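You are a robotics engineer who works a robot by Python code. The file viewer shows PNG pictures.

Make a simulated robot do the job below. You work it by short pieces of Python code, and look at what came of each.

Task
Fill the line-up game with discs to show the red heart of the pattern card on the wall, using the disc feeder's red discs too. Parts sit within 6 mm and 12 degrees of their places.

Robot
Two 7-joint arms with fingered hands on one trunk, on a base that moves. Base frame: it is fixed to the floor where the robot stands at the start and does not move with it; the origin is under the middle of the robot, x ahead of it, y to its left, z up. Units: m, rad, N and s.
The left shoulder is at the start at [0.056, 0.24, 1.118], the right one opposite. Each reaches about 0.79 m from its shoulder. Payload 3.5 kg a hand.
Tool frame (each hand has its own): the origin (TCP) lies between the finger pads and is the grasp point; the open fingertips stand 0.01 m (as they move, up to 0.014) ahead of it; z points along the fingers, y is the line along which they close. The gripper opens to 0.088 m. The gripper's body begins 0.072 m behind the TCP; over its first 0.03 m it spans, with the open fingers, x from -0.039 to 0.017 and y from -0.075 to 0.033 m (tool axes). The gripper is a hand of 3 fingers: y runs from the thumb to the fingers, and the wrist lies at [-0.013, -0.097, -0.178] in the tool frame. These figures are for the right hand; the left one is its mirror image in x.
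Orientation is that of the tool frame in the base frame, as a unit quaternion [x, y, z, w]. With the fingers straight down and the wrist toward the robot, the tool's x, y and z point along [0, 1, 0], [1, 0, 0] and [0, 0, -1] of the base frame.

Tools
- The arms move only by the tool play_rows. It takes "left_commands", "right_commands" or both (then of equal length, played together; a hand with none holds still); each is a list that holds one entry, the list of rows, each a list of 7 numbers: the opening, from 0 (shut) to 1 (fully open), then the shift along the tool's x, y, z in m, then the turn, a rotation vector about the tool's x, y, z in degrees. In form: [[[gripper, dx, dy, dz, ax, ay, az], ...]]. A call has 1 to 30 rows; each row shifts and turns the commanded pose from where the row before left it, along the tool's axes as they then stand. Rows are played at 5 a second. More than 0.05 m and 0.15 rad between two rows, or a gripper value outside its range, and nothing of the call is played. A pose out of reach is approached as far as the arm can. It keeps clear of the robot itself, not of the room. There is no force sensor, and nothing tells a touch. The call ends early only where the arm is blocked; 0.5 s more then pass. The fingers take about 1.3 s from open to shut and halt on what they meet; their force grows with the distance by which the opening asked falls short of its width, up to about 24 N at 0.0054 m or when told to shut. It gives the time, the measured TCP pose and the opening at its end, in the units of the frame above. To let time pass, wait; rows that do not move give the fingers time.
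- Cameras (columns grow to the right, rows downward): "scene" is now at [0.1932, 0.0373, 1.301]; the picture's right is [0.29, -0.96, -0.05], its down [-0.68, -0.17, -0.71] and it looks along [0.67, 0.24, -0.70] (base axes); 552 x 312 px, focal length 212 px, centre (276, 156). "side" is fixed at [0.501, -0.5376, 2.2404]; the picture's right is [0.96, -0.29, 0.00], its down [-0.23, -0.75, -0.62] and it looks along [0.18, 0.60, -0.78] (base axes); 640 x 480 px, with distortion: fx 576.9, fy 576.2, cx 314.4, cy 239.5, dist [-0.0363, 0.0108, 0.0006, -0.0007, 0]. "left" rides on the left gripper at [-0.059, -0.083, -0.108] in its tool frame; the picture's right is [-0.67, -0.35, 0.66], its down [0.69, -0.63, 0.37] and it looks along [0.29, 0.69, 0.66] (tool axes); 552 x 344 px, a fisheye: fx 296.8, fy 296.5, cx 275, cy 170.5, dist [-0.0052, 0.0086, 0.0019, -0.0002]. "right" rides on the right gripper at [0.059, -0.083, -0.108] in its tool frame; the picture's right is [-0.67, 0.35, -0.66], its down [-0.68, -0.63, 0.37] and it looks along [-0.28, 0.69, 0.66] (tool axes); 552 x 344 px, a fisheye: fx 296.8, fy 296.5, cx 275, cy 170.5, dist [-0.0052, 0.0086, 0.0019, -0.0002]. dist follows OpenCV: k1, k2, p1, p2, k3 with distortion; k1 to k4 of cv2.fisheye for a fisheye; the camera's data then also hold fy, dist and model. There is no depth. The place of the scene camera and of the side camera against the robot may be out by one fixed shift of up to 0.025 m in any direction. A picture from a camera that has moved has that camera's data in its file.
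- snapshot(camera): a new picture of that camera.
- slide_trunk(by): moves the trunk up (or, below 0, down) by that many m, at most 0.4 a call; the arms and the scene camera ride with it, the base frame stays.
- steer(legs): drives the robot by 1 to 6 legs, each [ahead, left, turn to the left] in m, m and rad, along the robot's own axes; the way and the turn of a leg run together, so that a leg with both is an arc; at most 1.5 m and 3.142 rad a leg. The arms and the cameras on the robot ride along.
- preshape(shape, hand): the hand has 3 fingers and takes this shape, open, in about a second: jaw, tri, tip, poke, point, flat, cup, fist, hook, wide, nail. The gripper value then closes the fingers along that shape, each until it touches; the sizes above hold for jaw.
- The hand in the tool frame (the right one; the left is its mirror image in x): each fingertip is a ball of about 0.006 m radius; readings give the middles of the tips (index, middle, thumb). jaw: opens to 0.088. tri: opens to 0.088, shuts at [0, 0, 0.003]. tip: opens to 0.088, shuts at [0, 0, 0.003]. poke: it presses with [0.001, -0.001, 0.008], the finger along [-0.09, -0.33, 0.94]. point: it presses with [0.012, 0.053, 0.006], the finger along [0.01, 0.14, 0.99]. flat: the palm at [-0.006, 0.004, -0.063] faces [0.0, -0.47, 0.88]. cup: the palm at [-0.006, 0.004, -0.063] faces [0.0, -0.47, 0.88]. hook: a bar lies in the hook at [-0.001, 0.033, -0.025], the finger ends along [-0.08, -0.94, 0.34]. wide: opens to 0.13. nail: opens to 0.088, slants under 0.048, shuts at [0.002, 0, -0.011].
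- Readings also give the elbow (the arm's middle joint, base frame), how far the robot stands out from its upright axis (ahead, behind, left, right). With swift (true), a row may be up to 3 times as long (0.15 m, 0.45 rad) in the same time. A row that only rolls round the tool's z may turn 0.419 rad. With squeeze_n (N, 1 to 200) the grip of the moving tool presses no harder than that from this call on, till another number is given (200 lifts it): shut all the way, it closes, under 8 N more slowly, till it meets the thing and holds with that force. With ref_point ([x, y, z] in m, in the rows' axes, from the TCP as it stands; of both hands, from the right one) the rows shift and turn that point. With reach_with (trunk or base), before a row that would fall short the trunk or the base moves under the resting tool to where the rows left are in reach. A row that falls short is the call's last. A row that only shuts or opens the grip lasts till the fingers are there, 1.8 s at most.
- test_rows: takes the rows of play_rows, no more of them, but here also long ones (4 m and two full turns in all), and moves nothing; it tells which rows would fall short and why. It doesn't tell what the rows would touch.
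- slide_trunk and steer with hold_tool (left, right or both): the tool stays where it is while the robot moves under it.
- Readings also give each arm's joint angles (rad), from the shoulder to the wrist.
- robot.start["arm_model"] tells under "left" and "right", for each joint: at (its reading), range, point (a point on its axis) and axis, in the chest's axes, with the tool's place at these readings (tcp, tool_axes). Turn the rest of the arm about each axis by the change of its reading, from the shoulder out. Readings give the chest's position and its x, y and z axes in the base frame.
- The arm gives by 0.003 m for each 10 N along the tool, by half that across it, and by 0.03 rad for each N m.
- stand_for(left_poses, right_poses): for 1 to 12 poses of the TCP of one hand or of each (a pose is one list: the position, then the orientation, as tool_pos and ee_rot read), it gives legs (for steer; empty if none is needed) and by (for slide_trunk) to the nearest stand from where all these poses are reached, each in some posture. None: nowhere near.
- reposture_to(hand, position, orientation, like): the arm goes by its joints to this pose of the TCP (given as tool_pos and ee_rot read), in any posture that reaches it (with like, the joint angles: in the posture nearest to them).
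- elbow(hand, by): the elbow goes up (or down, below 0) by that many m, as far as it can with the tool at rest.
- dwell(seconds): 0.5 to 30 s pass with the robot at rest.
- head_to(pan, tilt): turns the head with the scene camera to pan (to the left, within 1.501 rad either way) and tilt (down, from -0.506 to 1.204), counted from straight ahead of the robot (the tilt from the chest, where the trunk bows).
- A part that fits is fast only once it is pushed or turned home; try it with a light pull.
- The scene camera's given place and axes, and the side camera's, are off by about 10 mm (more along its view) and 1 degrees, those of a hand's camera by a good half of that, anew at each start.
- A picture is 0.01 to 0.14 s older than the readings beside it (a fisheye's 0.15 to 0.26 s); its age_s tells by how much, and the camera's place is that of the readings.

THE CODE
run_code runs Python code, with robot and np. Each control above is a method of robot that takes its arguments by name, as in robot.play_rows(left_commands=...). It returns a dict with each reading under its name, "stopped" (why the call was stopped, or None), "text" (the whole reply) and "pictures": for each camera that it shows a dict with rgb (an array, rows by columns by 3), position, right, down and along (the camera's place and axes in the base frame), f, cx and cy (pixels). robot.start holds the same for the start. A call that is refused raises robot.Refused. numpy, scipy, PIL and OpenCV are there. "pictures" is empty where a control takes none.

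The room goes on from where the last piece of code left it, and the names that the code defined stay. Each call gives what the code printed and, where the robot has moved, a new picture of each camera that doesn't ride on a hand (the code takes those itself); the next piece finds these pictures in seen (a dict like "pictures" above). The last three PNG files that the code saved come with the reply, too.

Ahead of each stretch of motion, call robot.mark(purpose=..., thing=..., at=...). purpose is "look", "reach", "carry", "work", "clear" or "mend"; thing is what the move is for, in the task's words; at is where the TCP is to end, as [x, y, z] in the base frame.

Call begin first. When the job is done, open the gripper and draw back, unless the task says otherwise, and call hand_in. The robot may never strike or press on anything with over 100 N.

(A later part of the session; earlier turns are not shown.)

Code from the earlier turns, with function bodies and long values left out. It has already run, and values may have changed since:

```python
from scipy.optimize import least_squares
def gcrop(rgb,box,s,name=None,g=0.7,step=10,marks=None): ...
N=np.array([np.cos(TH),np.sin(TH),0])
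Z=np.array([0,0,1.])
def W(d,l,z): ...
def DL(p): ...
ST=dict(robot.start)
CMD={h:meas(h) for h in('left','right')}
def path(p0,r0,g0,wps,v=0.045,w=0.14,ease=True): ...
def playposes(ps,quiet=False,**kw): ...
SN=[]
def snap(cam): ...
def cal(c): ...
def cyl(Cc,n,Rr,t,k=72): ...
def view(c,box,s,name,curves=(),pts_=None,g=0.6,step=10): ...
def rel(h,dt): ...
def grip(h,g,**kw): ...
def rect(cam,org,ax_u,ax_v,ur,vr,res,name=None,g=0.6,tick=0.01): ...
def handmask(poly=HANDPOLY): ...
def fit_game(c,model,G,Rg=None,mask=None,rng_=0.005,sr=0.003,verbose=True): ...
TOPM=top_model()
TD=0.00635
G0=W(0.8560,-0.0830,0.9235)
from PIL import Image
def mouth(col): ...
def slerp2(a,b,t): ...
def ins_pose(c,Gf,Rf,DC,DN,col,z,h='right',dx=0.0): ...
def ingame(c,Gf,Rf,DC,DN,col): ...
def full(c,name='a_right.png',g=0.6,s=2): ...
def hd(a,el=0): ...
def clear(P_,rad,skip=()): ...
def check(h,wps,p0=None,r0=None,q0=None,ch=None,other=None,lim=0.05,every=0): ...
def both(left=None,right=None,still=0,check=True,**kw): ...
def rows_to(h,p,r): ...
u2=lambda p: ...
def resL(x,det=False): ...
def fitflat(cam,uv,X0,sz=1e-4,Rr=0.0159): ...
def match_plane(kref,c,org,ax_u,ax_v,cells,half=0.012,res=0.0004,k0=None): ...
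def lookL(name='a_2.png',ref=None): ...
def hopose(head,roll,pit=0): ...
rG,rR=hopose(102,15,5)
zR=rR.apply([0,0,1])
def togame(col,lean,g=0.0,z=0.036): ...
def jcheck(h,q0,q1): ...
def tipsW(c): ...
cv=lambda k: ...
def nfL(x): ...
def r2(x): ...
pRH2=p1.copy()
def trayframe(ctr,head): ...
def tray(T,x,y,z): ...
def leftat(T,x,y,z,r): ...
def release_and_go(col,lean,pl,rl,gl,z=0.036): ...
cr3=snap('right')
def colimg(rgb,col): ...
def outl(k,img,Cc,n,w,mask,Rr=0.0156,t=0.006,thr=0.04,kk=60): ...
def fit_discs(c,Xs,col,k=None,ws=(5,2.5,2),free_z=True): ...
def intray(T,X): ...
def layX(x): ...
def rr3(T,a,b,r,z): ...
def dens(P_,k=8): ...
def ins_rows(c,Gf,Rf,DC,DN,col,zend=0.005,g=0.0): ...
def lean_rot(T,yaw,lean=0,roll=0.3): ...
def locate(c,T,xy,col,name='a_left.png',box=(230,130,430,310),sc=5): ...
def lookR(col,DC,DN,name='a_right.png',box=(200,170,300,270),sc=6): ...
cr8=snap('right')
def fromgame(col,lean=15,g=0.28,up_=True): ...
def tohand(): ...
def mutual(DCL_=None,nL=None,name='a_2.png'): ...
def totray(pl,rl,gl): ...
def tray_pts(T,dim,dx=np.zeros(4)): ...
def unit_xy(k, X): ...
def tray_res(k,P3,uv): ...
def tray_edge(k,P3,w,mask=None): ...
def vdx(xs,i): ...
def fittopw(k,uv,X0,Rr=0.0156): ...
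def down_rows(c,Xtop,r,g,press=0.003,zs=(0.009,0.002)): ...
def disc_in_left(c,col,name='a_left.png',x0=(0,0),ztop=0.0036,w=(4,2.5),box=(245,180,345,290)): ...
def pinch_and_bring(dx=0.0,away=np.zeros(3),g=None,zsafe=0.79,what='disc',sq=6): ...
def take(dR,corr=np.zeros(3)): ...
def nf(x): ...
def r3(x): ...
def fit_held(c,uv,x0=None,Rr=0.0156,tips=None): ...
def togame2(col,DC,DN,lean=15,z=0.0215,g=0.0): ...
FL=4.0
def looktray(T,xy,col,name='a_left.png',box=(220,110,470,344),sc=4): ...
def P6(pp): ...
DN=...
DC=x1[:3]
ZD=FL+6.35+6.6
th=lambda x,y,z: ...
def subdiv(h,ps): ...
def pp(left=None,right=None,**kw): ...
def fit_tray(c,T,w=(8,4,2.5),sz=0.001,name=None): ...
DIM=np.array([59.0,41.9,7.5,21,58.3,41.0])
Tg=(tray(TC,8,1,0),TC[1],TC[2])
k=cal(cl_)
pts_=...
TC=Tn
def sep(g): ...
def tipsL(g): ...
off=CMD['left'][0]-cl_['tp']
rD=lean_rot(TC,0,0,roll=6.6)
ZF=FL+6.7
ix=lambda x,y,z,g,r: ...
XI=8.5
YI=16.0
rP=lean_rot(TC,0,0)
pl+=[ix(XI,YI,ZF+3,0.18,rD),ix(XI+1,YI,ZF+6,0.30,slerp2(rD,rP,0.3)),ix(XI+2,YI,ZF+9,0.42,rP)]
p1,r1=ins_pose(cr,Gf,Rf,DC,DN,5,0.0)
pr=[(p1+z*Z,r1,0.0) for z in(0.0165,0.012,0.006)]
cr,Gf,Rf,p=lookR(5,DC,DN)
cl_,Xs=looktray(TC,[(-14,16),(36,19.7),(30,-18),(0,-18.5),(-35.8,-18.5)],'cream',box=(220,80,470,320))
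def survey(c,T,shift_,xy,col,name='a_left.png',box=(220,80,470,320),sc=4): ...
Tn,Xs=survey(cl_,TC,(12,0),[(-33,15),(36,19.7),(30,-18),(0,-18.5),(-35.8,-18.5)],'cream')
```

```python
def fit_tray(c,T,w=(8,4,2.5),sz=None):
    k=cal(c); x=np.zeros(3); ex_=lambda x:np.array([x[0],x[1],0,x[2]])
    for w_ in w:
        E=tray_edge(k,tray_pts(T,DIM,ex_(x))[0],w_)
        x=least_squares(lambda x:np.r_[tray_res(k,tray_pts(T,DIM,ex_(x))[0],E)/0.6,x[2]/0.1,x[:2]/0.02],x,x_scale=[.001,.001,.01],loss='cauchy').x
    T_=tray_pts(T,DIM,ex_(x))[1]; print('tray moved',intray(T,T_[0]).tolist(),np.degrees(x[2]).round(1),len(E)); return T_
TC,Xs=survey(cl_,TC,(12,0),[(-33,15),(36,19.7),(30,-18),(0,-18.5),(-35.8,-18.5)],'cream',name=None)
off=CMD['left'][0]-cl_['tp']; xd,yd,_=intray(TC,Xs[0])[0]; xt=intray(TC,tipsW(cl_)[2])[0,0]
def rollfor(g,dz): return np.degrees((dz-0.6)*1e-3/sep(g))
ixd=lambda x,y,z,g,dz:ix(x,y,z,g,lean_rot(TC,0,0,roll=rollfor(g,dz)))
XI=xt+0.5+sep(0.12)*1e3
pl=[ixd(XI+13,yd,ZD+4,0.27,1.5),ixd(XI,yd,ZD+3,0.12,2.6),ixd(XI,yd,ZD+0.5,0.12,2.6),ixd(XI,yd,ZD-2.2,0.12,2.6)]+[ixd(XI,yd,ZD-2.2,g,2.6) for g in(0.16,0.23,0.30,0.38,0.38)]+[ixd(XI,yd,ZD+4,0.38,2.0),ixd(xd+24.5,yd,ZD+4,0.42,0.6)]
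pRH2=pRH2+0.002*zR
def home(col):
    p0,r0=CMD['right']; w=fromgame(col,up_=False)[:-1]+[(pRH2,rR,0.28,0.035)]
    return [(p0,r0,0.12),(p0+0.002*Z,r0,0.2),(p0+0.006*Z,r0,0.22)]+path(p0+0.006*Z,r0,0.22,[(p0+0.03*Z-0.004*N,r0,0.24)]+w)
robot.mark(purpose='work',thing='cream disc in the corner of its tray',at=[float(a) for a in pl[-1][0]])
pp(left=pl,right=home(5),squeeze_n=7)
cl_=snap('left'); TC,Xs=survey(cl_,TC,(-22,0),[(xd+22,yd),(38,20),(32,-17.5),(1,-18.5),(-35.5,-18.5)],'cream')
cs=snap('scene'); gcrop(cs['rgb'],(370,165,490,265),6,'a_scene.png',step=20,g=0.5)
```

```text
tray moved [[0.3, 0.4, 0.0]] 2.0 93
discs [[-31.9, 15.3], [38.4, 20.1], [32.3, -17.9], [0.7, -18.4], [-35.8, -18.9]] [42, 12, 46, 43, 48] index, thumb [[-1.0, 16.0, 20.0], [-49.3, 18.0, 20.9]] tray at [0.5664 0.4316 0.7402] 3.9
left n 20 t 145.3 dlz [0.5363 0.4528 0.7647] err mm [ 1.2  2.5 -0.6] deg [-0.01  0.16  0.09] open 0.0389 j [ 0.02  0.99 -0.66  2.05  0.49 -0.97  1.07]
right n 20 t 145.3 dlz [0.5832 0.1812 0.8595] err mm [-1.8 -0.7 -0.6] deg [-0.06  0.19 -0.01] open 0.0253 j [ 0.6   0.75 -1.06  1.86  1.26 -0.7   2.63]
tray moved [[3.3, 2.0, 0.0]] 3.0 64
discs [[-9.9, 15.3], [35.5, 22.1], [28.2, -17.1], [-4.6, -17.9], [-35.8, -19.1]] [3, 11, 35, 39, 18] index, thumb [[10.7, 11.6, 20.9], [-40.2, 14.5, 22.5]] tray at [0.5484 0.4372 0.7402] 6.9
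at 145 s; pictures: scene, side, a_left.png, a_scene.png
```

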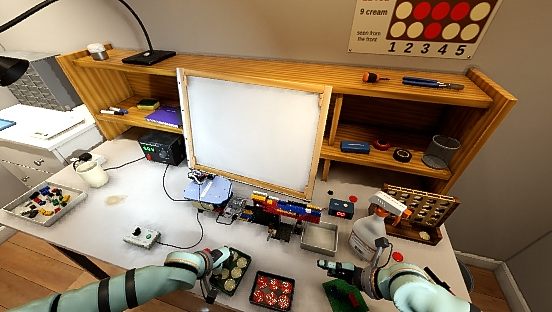

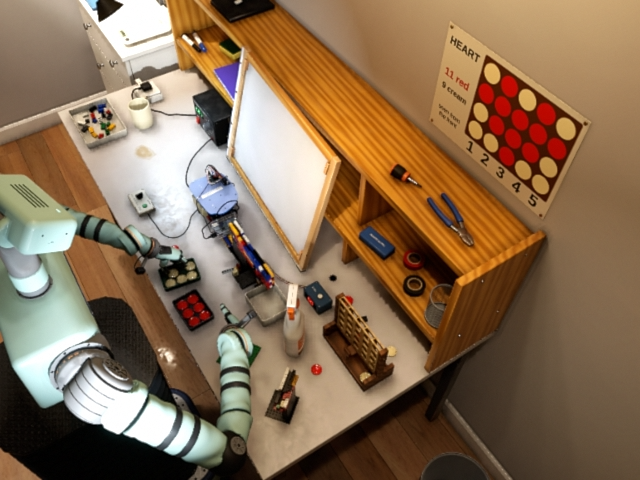

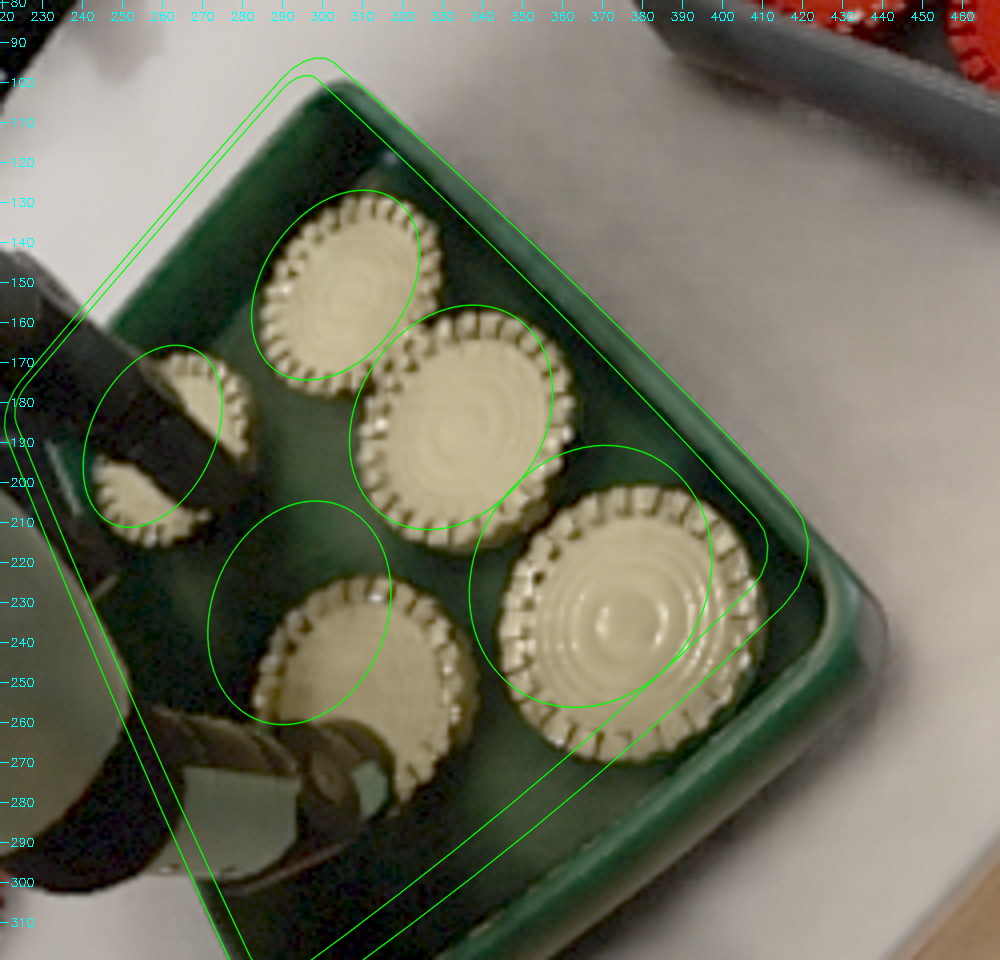

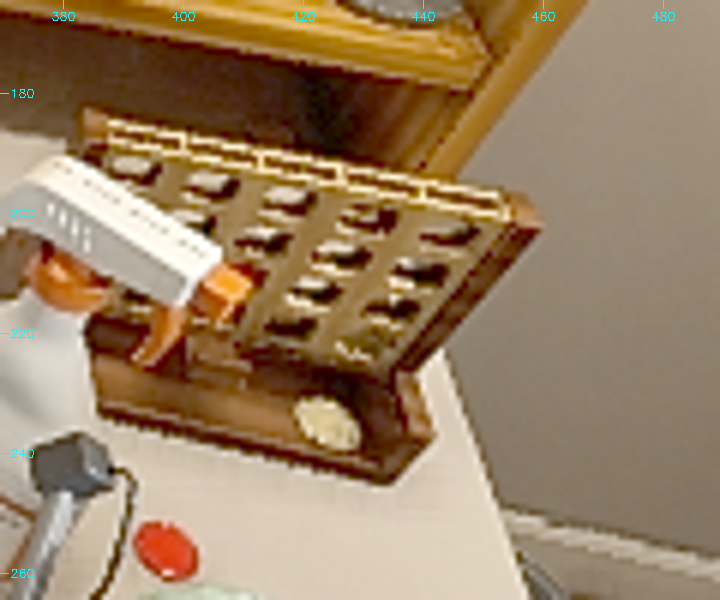

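```python
sc_=[c for c in SN if c['cam']=='scene']; print([(c['id']) for c in sc_[-5:]])
def stack(cam,n=6):
    cs_=[robot.snapshot(camera=cam)['pictures'][cam]['rgb'].astype(float) for _ in range(n)]; return np.mean(cs_,0).astype(np.uint8)
now=stack('scene'); 
Image.fromarray(np.hstack([gcrop(sc_[-3]['rgb'],(385,195,450,255),9,None,g=0.45),gcrop(now,(385,195,450,255),9,None,g=0.45)])).save('a_scene.png')
sd=stack('side'); old=[c for c in SN if c['cam']=='side'][-1]
Image.fromarray(np.hstack([gcrop(old['rgb'],(320,310,400,395),7,None,g=0.5),gcrop(sd,(320,310,400,395),7,None,g=0.5)])).save('a_side.png')
full(cr,'a_right.png')
```

```text
[62, 78, 80, 83, 99]
at 145 s; pictures: a_scene.png, a_side.png, a_right.png
```

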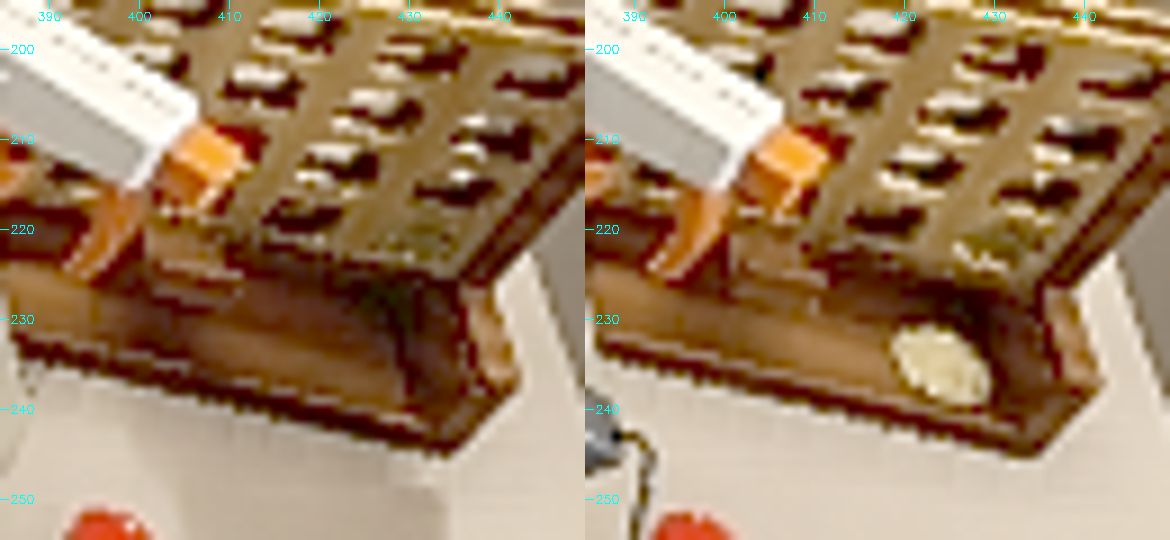

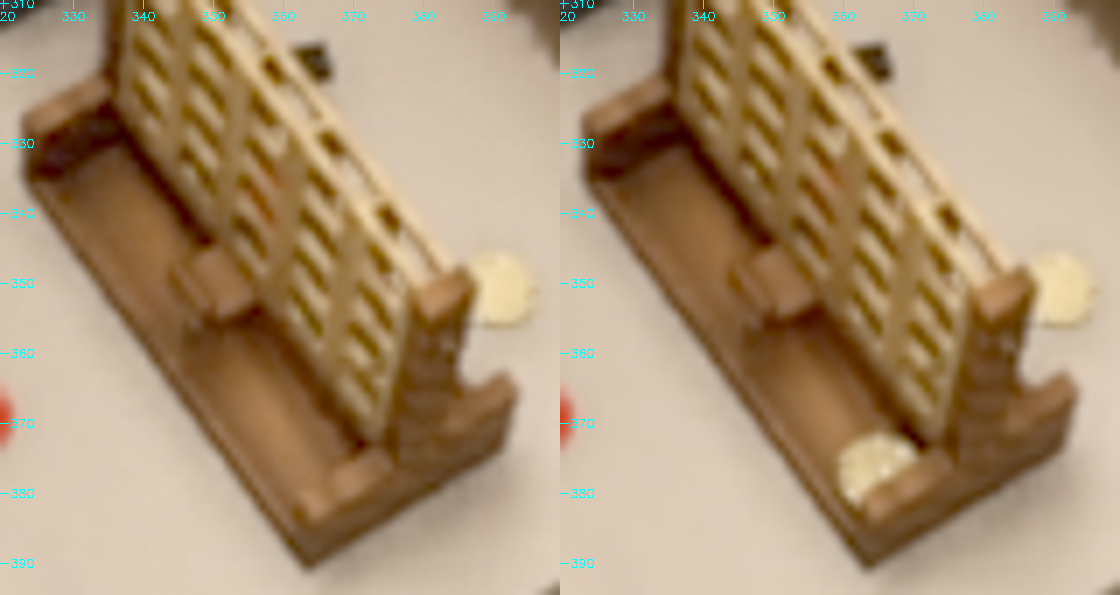

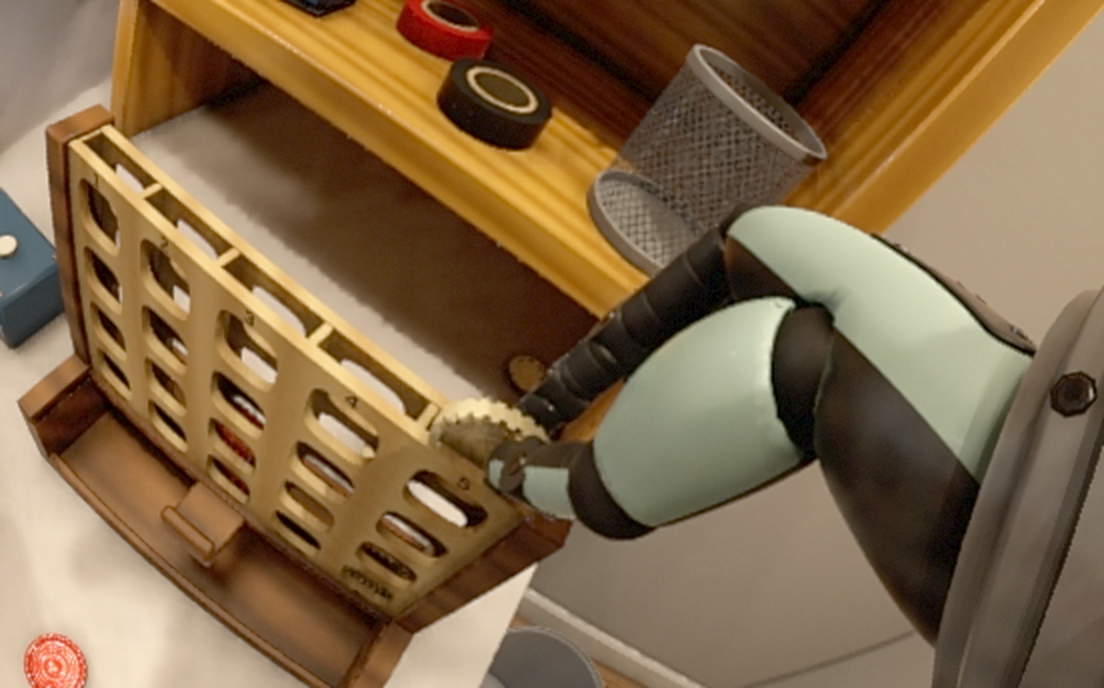

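```python
ims=[]
for c in(SN[19],cr3,cr8,cr):
    Gf_,Rf_,cc_=fit_game(c,TOPM,G0,mask=handmask(),verbose=False); print(c['id'],(Rf_.inv().apply(cc_['position']-Gf_)*1000).round())
    a=rect(cc_,Gf_+Rf_.apply([0,0,-0.138]),-Rf_.apply([0,1,0]),-Rf_.apply([1,0,0]),(-0.03,0.11),(-0.02,0.05),0.00025,g=0.5)
    b=rect(cc_,Gf_+Rf_.apply([-0.004,0,0]),-Rf_.apply([0,1,0]),-Z,(-0.03,0.11),(0.07,0.14),0.00025,g=0.5); ims.append(np.hstack([a,b]))
Image.fromarray(np.vstack(ims)).save('a_1.png')
```

```text
19 [-81.  41. 148.]
67 [-86. -52. 157.]
79 [-94. -49. 137.]
96 [-95. -60. 130.]
at 145 s; pictures: a_1.png
```

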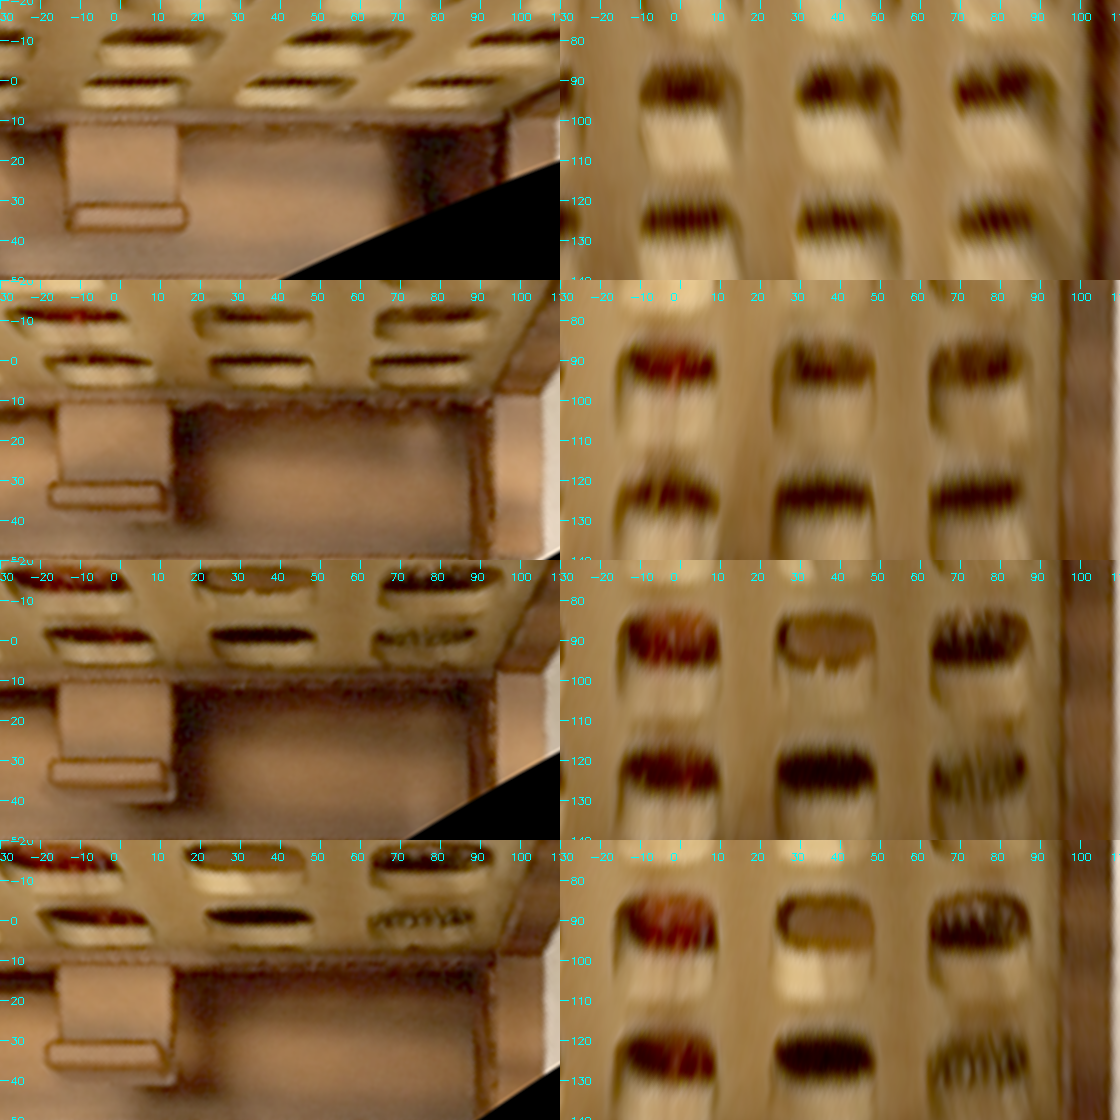

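```python
Tg=(tray(TC,-10,-2,0),hd(2),hd(92))
TC,Xs=survey(cl_,Tg,(0,0),[(-13,15),(38,20),(32,-17.5),(1,-18.5),(-35.5,-18.5)],'cream')
```

```text
tray moved [[0.9, 2.1, 0.0]] 5.0 72
discs [[-16.6, 14.8], [44.6, 22.1], [34.1, -17.9], [4.2, -18.0], [-34.2, -18.9]] [30, 13, 43, 42, 53] index, thumb [[19.6, 11.5, 20.9], [-31.3, 14.6, 22.5]] tray at [0.5396 0.4385 0.7402] 7.0
at 145 s; pictures: a_left.png
```

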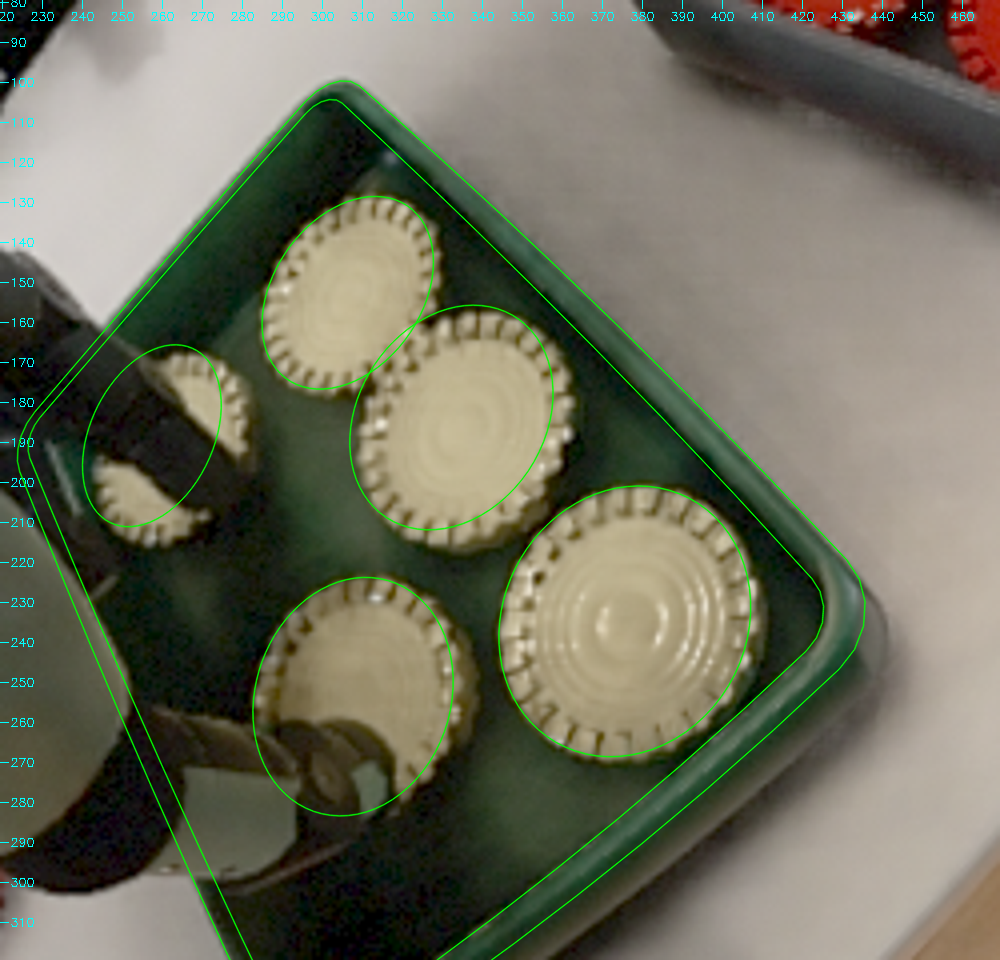

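```python
rT=lean_rot(TC,-2,0); Xt=Xs[0]+Z*TD/2
pl=down_rows(cl_,Xt,rT,0.42,press=0.0035,zs=(0.011,0.003))
robot.mark(purpose='reach',thing='cream disc in the tray',at=[float(a) for a in pl[-1][0]])
pp(left=pl)
cl_=snap('left'); x=disc_in_left(cl_,'cream'); print('tips in tray',intray(TC,tipsW(cl_)[[0,2]]))
```

```text
left n 4 t 146.6 dlz [0.5255 0.4539 0.7543] err mm [1.3 0.7 2.9] deg [-0.29 -0.16 -0.09] open 0.0341 j [-0.02  0.97 -0.65  2.04  0.44 -0.95  1.09]
disc in left tool [ 0. -0.] 25 tips [[0.0, 19.1, 3.0], [-0.6, -24.0, 2.0]]
tips in tray [[  2.9  12.6  11.1]
 [-40.2  13.4  12.1]]
at 147 s; pictures: scene, side, a_left.png
```

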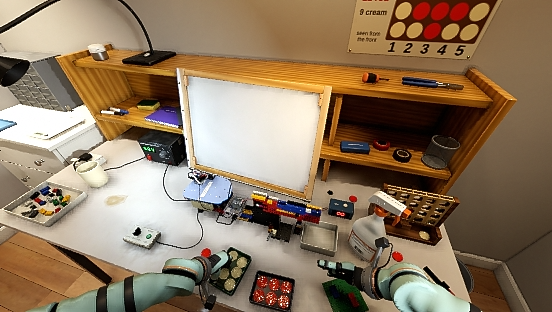

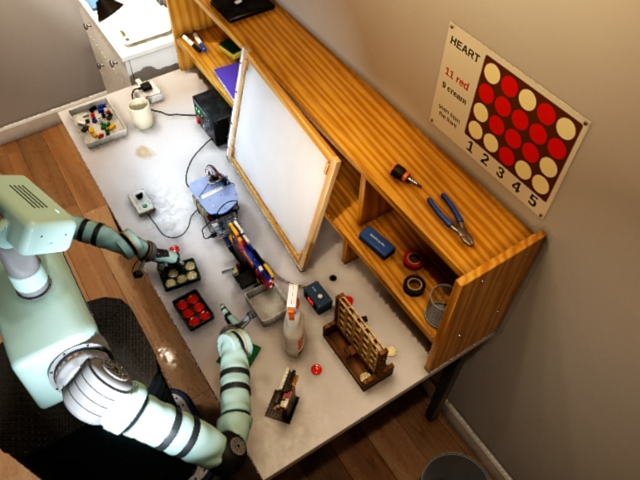

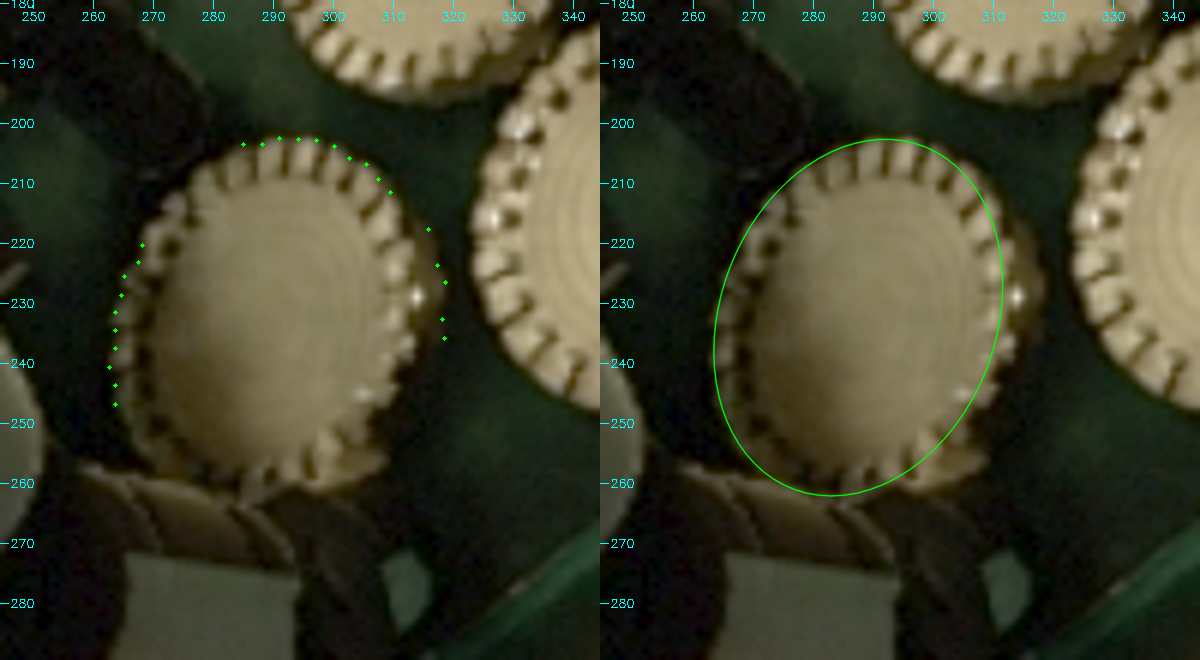

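```python
c=pinch_and_bring(0.0,what='cream disc'); a_,b_,dR=mutual(np.array([0,0,0.0072]))
```

```text
left n 12 t 150.2 dlz [0.5815 0.1933 0.8652] err mm [-1.2  2.1 -1.6] deg [-0.1   0.03  0.04] open 0.0287 j [ 0.26  0.22 -0.87  2.06  0.1  -1.66  1.46]
opening at the pinch 0.0316
disc in right tool [-0.8  0.2 12.8] left open 0.0287 left tips [[-0.0001, 0.0185, 0.0028], [-0.0002, -0.0218, 0.0032]]
at 150 s; pictures: scene, side, a_2.png
```

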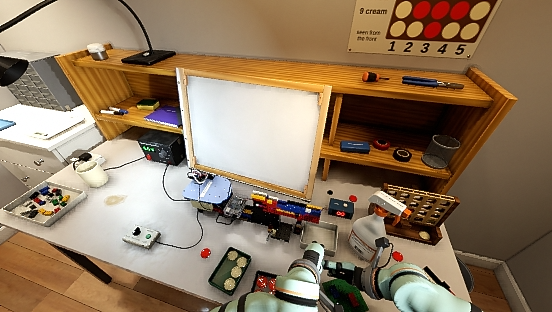

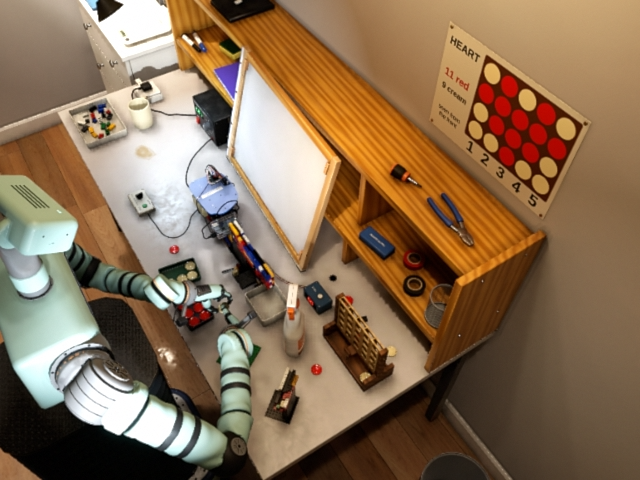

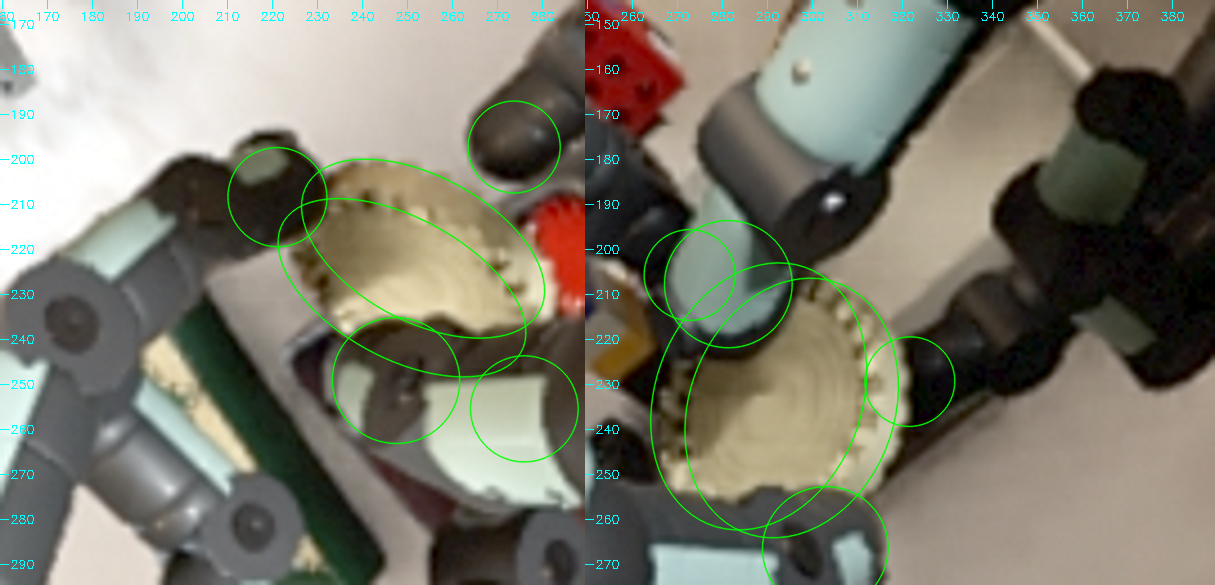

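```python
def take(dR,corr=np.zeros(3),zt=0.0098):
    adv=dR+corr-np.array([0.0003,-0.0001,zt]); p1=rel('right',adv)
    robot.mark(purpose='reach',thing='disc in the left hand',at=[float(a) for a in p1])
    playposes({'right':[(p1,rR,0.14),(p1,rR,0.0)]},squeeze_n=6,quiet=True); print('right open',ST['right_opening'],ST['right_fingertips'][0::2],'left open',ST['left_opening'])
    ok=ST['right_fingertips'][0][1]-ST['right_fingertips'][2][1]>0.0128
    if ok: grip('left',0.42,quiet=True,squeeze_n=10)
    else: print('CHECK the right grip')
    return ok
def tippose(T,which,xy,z,g,yaw,dz,off):
    """pose with one fingertip at xy,z of the tray; dz: index lower than thumb by mm"""
    r=lean_rot(T,yaw,0,roll=rollfor(g,dz)); return (tray(T,xy[0],xy[1],z)-r.apply(tipsL(g)[which])+off,r,g)
def drag_plan(T,xy,yaw,brace,off,by=22,gap=7.3):
    xy=np.array(xy,float); u=np.array([np.cos(np.radians(yaw)),np.sin(np.radians(yaw))]); v=u if brace=='index' else -u
    t=min((lim-gap-np.sign(v[i])*xy[i])/abs(v[i]) for i,lim in enumerate((55.6,38.2)) if abs(v[i])>1e-3); B_=xy+t*v
    s0=max(t+5,22.5); g0=(s0-13)/87.5; g1=(s0+by-13)/87.5; w=0 if brace=='index' else 1; dz=-2.6 if brace=='index' else 2.6
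    f=lambda z,g:tippose(T,w,B_,z+2.6,g,yaw,dz,off)
    start=f(ZD+7,g0); rows=[f(ZD+1,g0),f(ZD-2.3,g0)]+[f(ZD-2.3,g0+(g1-g0)*a) for a in(0.15,0.43,0.72,1,1)]+[f(ZD+4,g1)]
    end=xy-(by-3)*v; r=lean_rot(T,yaw,0); rows.append((leftat(T,end[0],end[1],ZD+4,r)+off,r,0.42))
    return start,rows,end
offL=W(-0.0015,-0.0018,0.0007)
DC0=np.array([0.001,-0.0008,0.0105]); DN0=np.array([0,0.998,0.06])
if take(dR,np.array([0,0.0003,-0.0008])):
    st,rows,end=drag_plan(TC,(38.5,19.5),5,'index',offL)
    robot.mark(purpose='carry',thing='cream disc to column 4',at=[float(a) for a in mouth(4)+0.033*Z])
    both(left=totray(*st),right=togame2(4,DC0,DN0,z=0.0225),still=2)
    cr,Gf,Rf,p=lookR(4,DC0,DN0); print(cr['tips'].tolist())
    cl_=snap('left'); TC,Xs=survey(cl_,TC,(0,0),[(38.5,19.5),(33,-18),(2,-18.3),(-35,-19)],'cream',box=(220,130,470,344))
```

```text
right open 0.0013 [[0.0013, 0.005, 0.0039], [-0.0001, -0.0097, 0.0017]] left open 0.0275
left n 18 t 157.5 dlz [0.578  0.4547 0.7689] err mm [ 0.6  3.8 -0.6] deg [-0.02  0.13 -0.1 ] open 0.0067 j [ 0.02  0.89 -0.61  1.99  0.27 -0.96  1.24]
right n 18 t 157.5 dlz [ 0.8569 -0.1229  0.9564] err mm [0.7 0.8 0.5] deg [-0.06 -0.11 -0.16] open 0.0025 j [ 1.06  0.94 -0.91  1.1   1.52 -0.88  0.67]
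game fit: off mm [ 0.9  0.6 -1.7] rot deg [ 0.04 -0.   -0.1 ] n 300 rms 0.3
disc vs mouth mm [ 0.1  0.2 24.7] yaw,tilt deg [0.2 0.1]
[[0.0005, 0.0038, 0.0025], [-0.007, -0.0025, -0.0491], [0.0017, -0.01, 0.0019]]
tray moved [[0.4, -1.0, 0.0]] 0.1 80
discs [[40.3, 20.4], [34.0, -17.8], [2.3, -18.2], [-33.4, -18.7]] [34, 38, 44, 34] index, thumb [[45.7, 22.1, 26.0], [25.0, 22.0, 24.4]] tray at [0.5399 0.4375 0.7402] 7.1
at 158 s; pictures: scene, side, a_right.png, a_left.png
```

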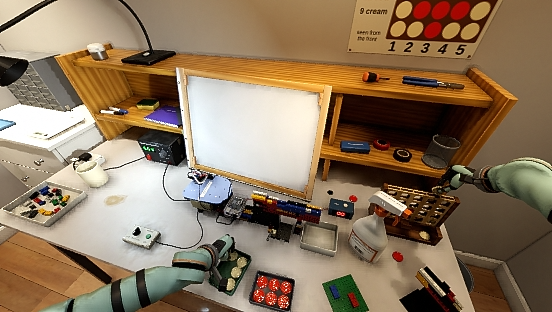

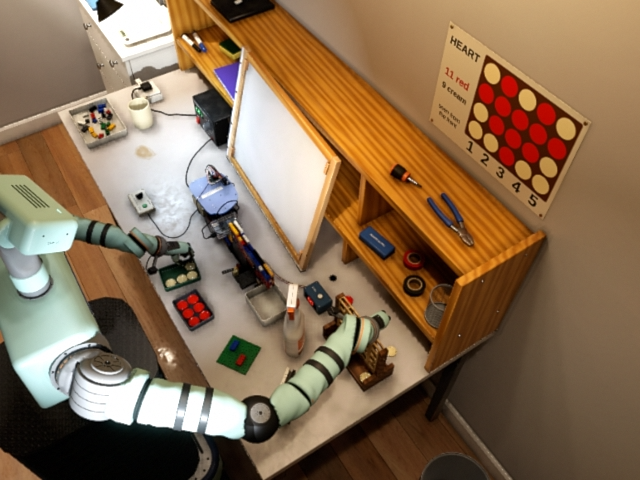

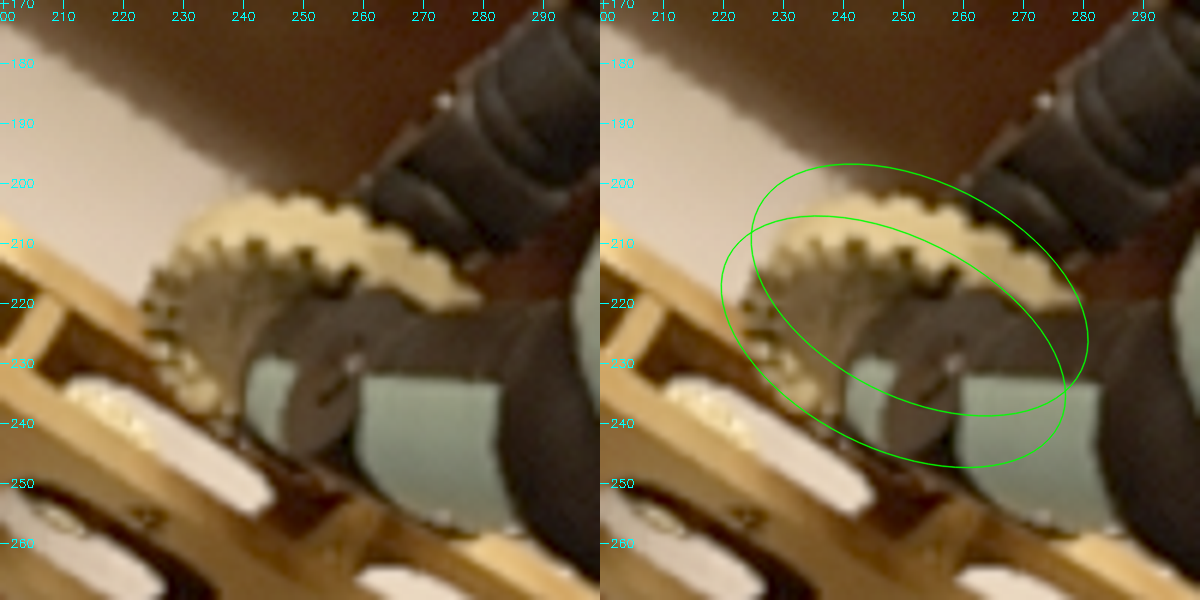

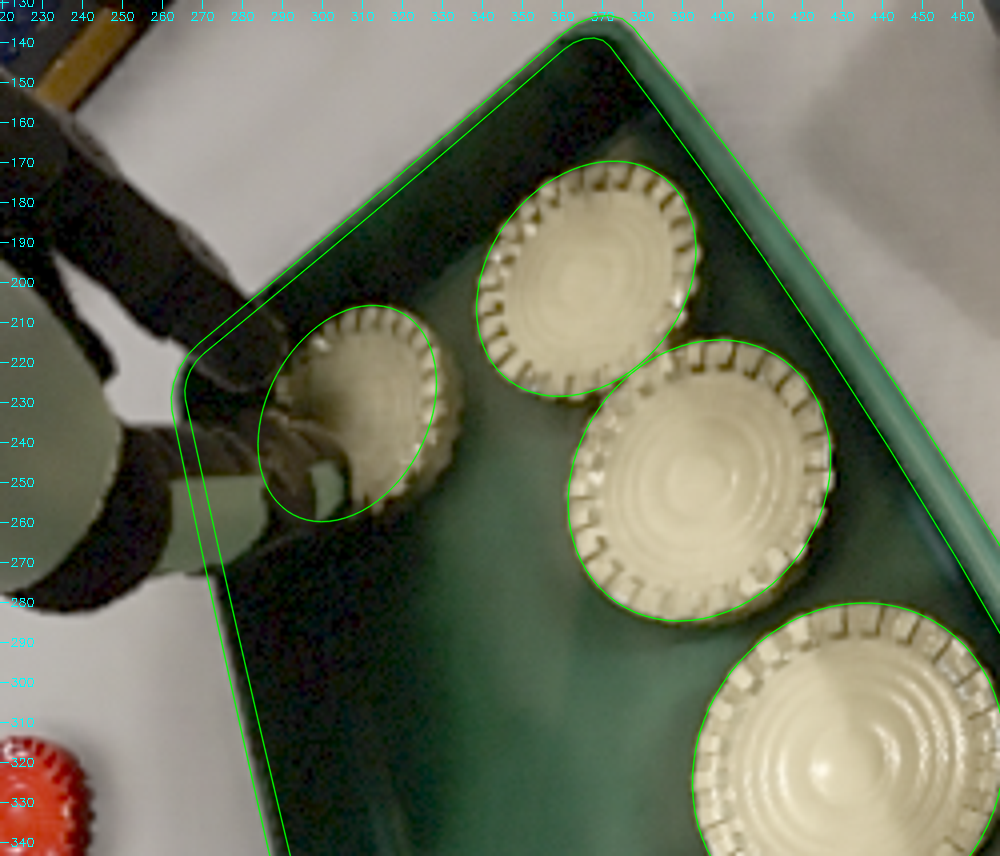

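```python
def refit(pts,col):
    global DC,DN
    x1,DN,e=fit_held(cr,P6(pts)); DC=x1[:3]; print((DC*1000).round(1),DN.round(3),e); ingame(cr,Gf,Rf,DC,DN,col); p1,r1=ins_pose(cr,Gf,Rf,DC,DN,col,0.0185); return [(p1,r1,0.0)]
def drag_plan(T,xy,yaw,brace,off,by=24,gap=7.0):
    xy=np.array(xy,float); u=np.array([np.cos(np.radians(yaw)),np.sin(np.radians(yaw))]); v=u if brace=='index' else -u
    t=min((lim-gap-np.sign(v[i])*xy[i])/abs(v[i]) for i,lim in enumerate((55.6,38.2)) if abs(v[i])>1e-3); B_=xy+t*v
    s0=max(t+5,18.5); g0=(s0-12)/87.5; g1=(s0+by-12)/87.5; w=0 if brace=='index' else 1; dz=-2.6 if brace=='index' else 2.6
    f=lambda z,g:tippose(T,w,B_,z+2.6,g,yaw,dz,off)
    start=f(ZD+7,g0); rows=[f(ZD+2,g0),f(ZD-2.3,g0)]+[f(ZD-2.3,g0+(g1-g0)*a) for a in(0.1,0.4,0.7,1,1)]+[f(ZD+4,g1)]
    end=xy-(by-3)*v; r=lean_rot(T,yaw,0); rows.append((leftat(T,end[0],end[1],ZD+4,r)+off,r,0.42))
    return start,rows,end
pr=refit([(250,195),(215,203),(185,228),(160,265),(142,300),(143,335),(165,380),(205,418),(305,198),(360,210),(410,238),(455,272),(478,297),(300,470)],4)
st,rows,end=drag_plan(TC,(39.5,20),5,'index',CMD['left'][0]-cl_['tp'])
robot.mark(purpose='work',thing='cream disc in the corner of its tray',at=[float(a) for a in rows[-1][0]])
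pp(left=[st]+rows+rows[-1:],right=pr)
cr,Gf,Rf,p=lookR(4,DC,DN); print(cr['tips'].tolist())
cl_=snap('left'); TC,Xs=survey(cl_,TC,(0,0),[end,(34,-18),(2,-18.3),(-34,-19)],'cream',box=(220,130,470,344))
```

```text
[-1.2 -2.7  8.8] [0.013 0.999 0.032] [ 0.   0.  -0.4 -0.1  0.   0.1  0.3 -0.1 -0.   0.5 -0.  -0.1 -0.2 -0.5]
disc vs mouth mm [-1.9 -2.3 25.7] yaw,tilt deg [0.6 1.8]
left n 11 t 160.6 dlz [0.5637 0.4519 0.7648] err mm [ 3.4  2.6 -0.3] deg [0.18 0.05 0.16] open 0.0347 j [ 0.08  0.92 -0.64  2.    0.5  -1.11  1.21]
right n 11 t 160.6 dlz [ 0.8578 -0.1209  0.9481] err mm [-0.6  0.5 -0.5] deg [-0.22 -0.13 -0.32] open 0.0025 j [ 1.07  0.91 -0.92  1.06  1.54 -0.9   0.66]
game fit: off mm [-0.3 -0.1 -2.2] rot deg [ 0.01  0.   -0.03] n 277 rms 0.3
disc vs mouth mm [-0.1  0.4 18. ] yaw,tilt deg [0.  0.2]
[[0.0006, 0.0043, 0.0042], [-0.007, -0.0025, -0.0491], [0.0017, -0.01, 0.0019]]
tray moved [[3.0, -0.6, 0.0]] -0.4 86
discs [[20.1, 17.4], [34.0, -17.3], [1.8, -17.3], [-34.8, -18.2]] [3, 43, 51, 60] index, thumb [[42.1, 20.7, 20.1], [-6.0, 15.9, 21.8]] tray at [0.5428 0.4365 0.7402] 6.7
at 161 s; pictures: scene, side, a_right.png, a_left.png
```

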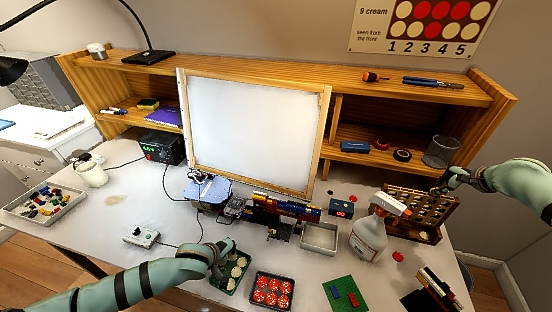

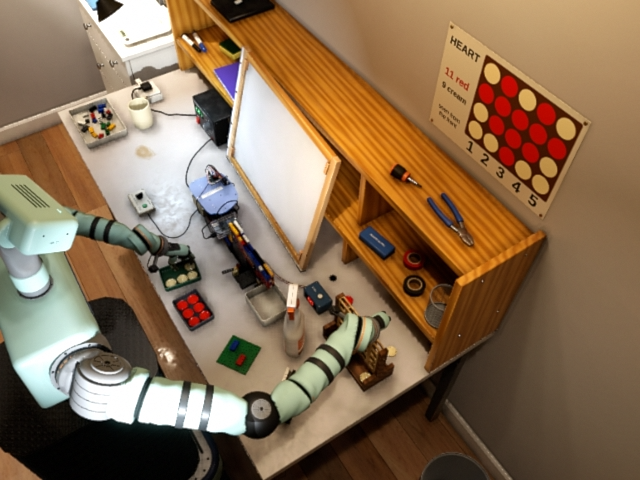

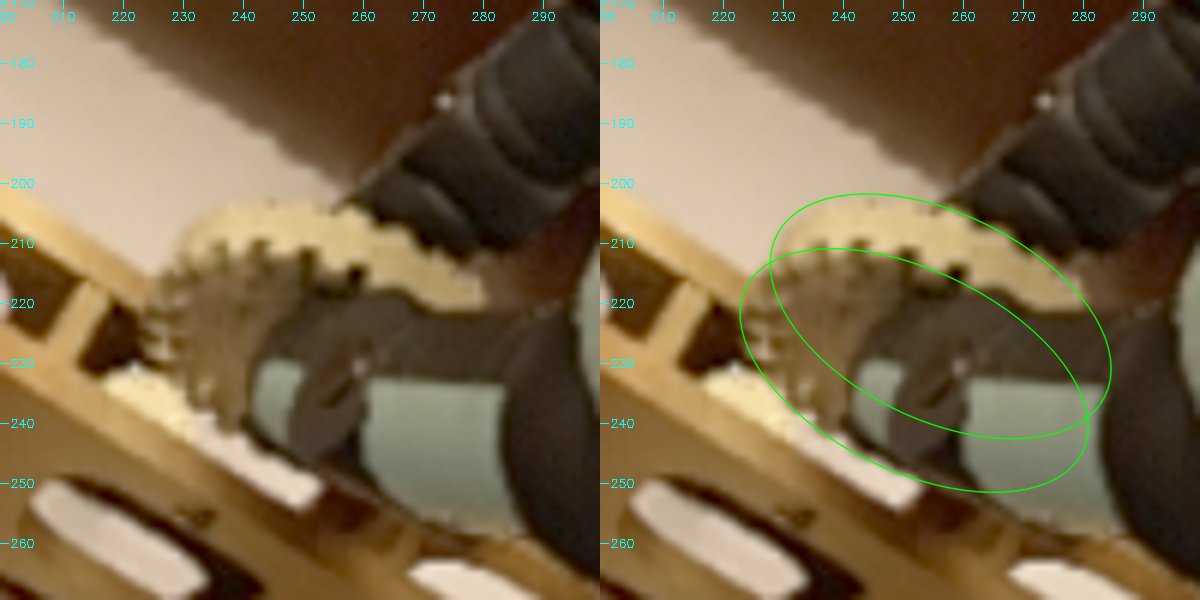

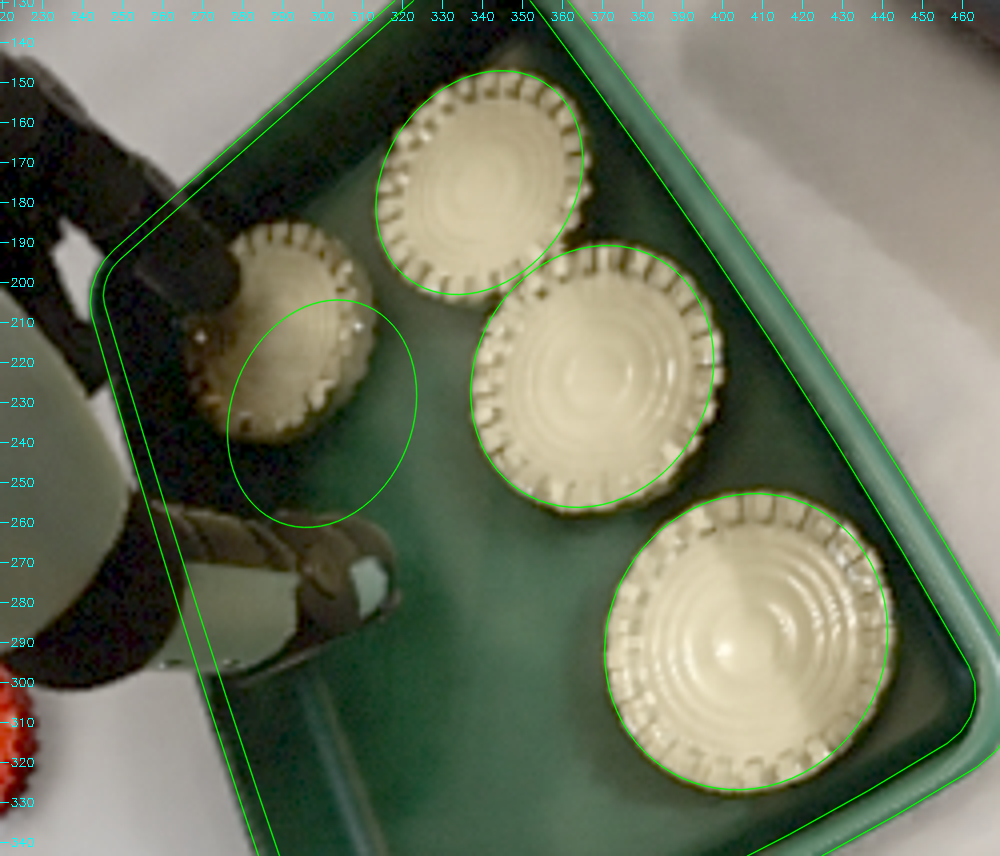

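```python
def drag_plan(T,xy,yaw,brace,off,by=26,press=2.6):
    gap=10.5 if brace=='index' else 7.0
    xy=np.array(xy,float); u=np.array([np.cos(np.radians(yaw)),np.sin(np.radians(yaw))]); v=u if brace=='index' else -u
    t=min((lim-6.5-(gap-6.5)*abs(v[i])-np.sign(v[i])*xy[i])/abs(v[i]) for i,lim in enumerate((55.6,38.2)) if abs(v[i])>1e-3); B_=xy+t*v
    s0=max(t+5,15.5); g0=(s0-12)/87.5; g1=(s0+by-12)/87.5; w=0 if brace=='index' else 1; dz=-2.8 if brace=='index' else 2.6
    f=lambda z,g:tippose(T,w,B_,z+abs(dz),g,yaw,dz,off)
    start=f(ZD+7,g0); rows=[f(ZD+2,g0),f(ZD-press,g0)]+[f(ZD-press,g0+(g1-g0)*a) for a in(0.1,0.4,0.7,1,1)]+[f(ZD+4,g1)]
    end=xy-(by-5)*v; r=lean_rot(T,yaw,0); rows.append((leftat(T,end[0],end[1],ZD+4,r)+off,r,0.42))
    return start,rows,end
def lower(col,zend=0.0075):
    p1,r1=ins_pose(cr,Gf,Rf,DC,DN,col,0.0); return [(p1+z*Z,r1,0.0) for z in(0.0168,0.0125,zend)]
Xs,_=fit_discs(cl_,[tray(TC,36,20,7.2)],'cream',ws=(6,3,2)); xy=intray(TC,Xs)[0,:2]; print(xy)
st,rows,end=drag_plan(TC,xy,5,'index',CMD['left'][0]-cl_['tp']); st=(st[0]-0.003*Z,st[1],st[2])
pp(left=[((st[0]+CMD['left'][0])/2,slerp2(CMD['left'][1],st[1],0.5),0.22),st]+rows+rows[-1:],right=lower(4))
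cr,Gf,Rf,p=lookR(4,DC,DN); print(cr['tips'].tolist())
cl_=snap('left'); TC,Xs=survey(cl_,TC,(0,0),[end,(34,-18),(2,-18.3),(-34,-19)],'cream',box=(220,130,470,344))
```

```text
[37.4 20.6]
left n 12 t 163.3 dlz [0.5604 0.4531 0.7657] err mm [1.9 2.9 1. ] deg [ 0.08  0.28 -0.32] open 0.0363 j [ 0.08  0.93 -0.65  2.01  0.49 -1.11  1.23]
right n 12 t 163.3 dlz [ 0.8581 -0.1224  0.9382] err mm [-0.4 -0.6  0.1] deg [ 0.12 -0.14 -0.03] open 0.0025 j [ 1.06  0.89 -0.92  1.03  1.53 -0.89  0.65]
game fit: off mm [-1.   0.  -0.8] rot deg [0.   0.01 0.01] n 253 rms 0.28
disc vs mouth mm [ 0.9 -1.2  6.7] yaw,tilt deg [-0.2 -0.4]
[[0.0006, 0.0043, 0.0042], [-0.007, -0.0025, -0.0491], [0.0017, -0.01, 0.0019]]
tray moved [[3.3, 0.5, 0.0]] -0.4 85
discs [[16.5, 18.8], [33.9, -17.4], [2.5, -16.9], [-35.1, -18.0]] [1, 44, 51, 60] index, thumb [[35.9, 21.3, 22.1], [-13.2, 16.7, 23.6]] tray at [0.5462 0.4365 0.7402] 6.2
at 163 s; pictures: scene, side, a_right.png, a_left.png
```

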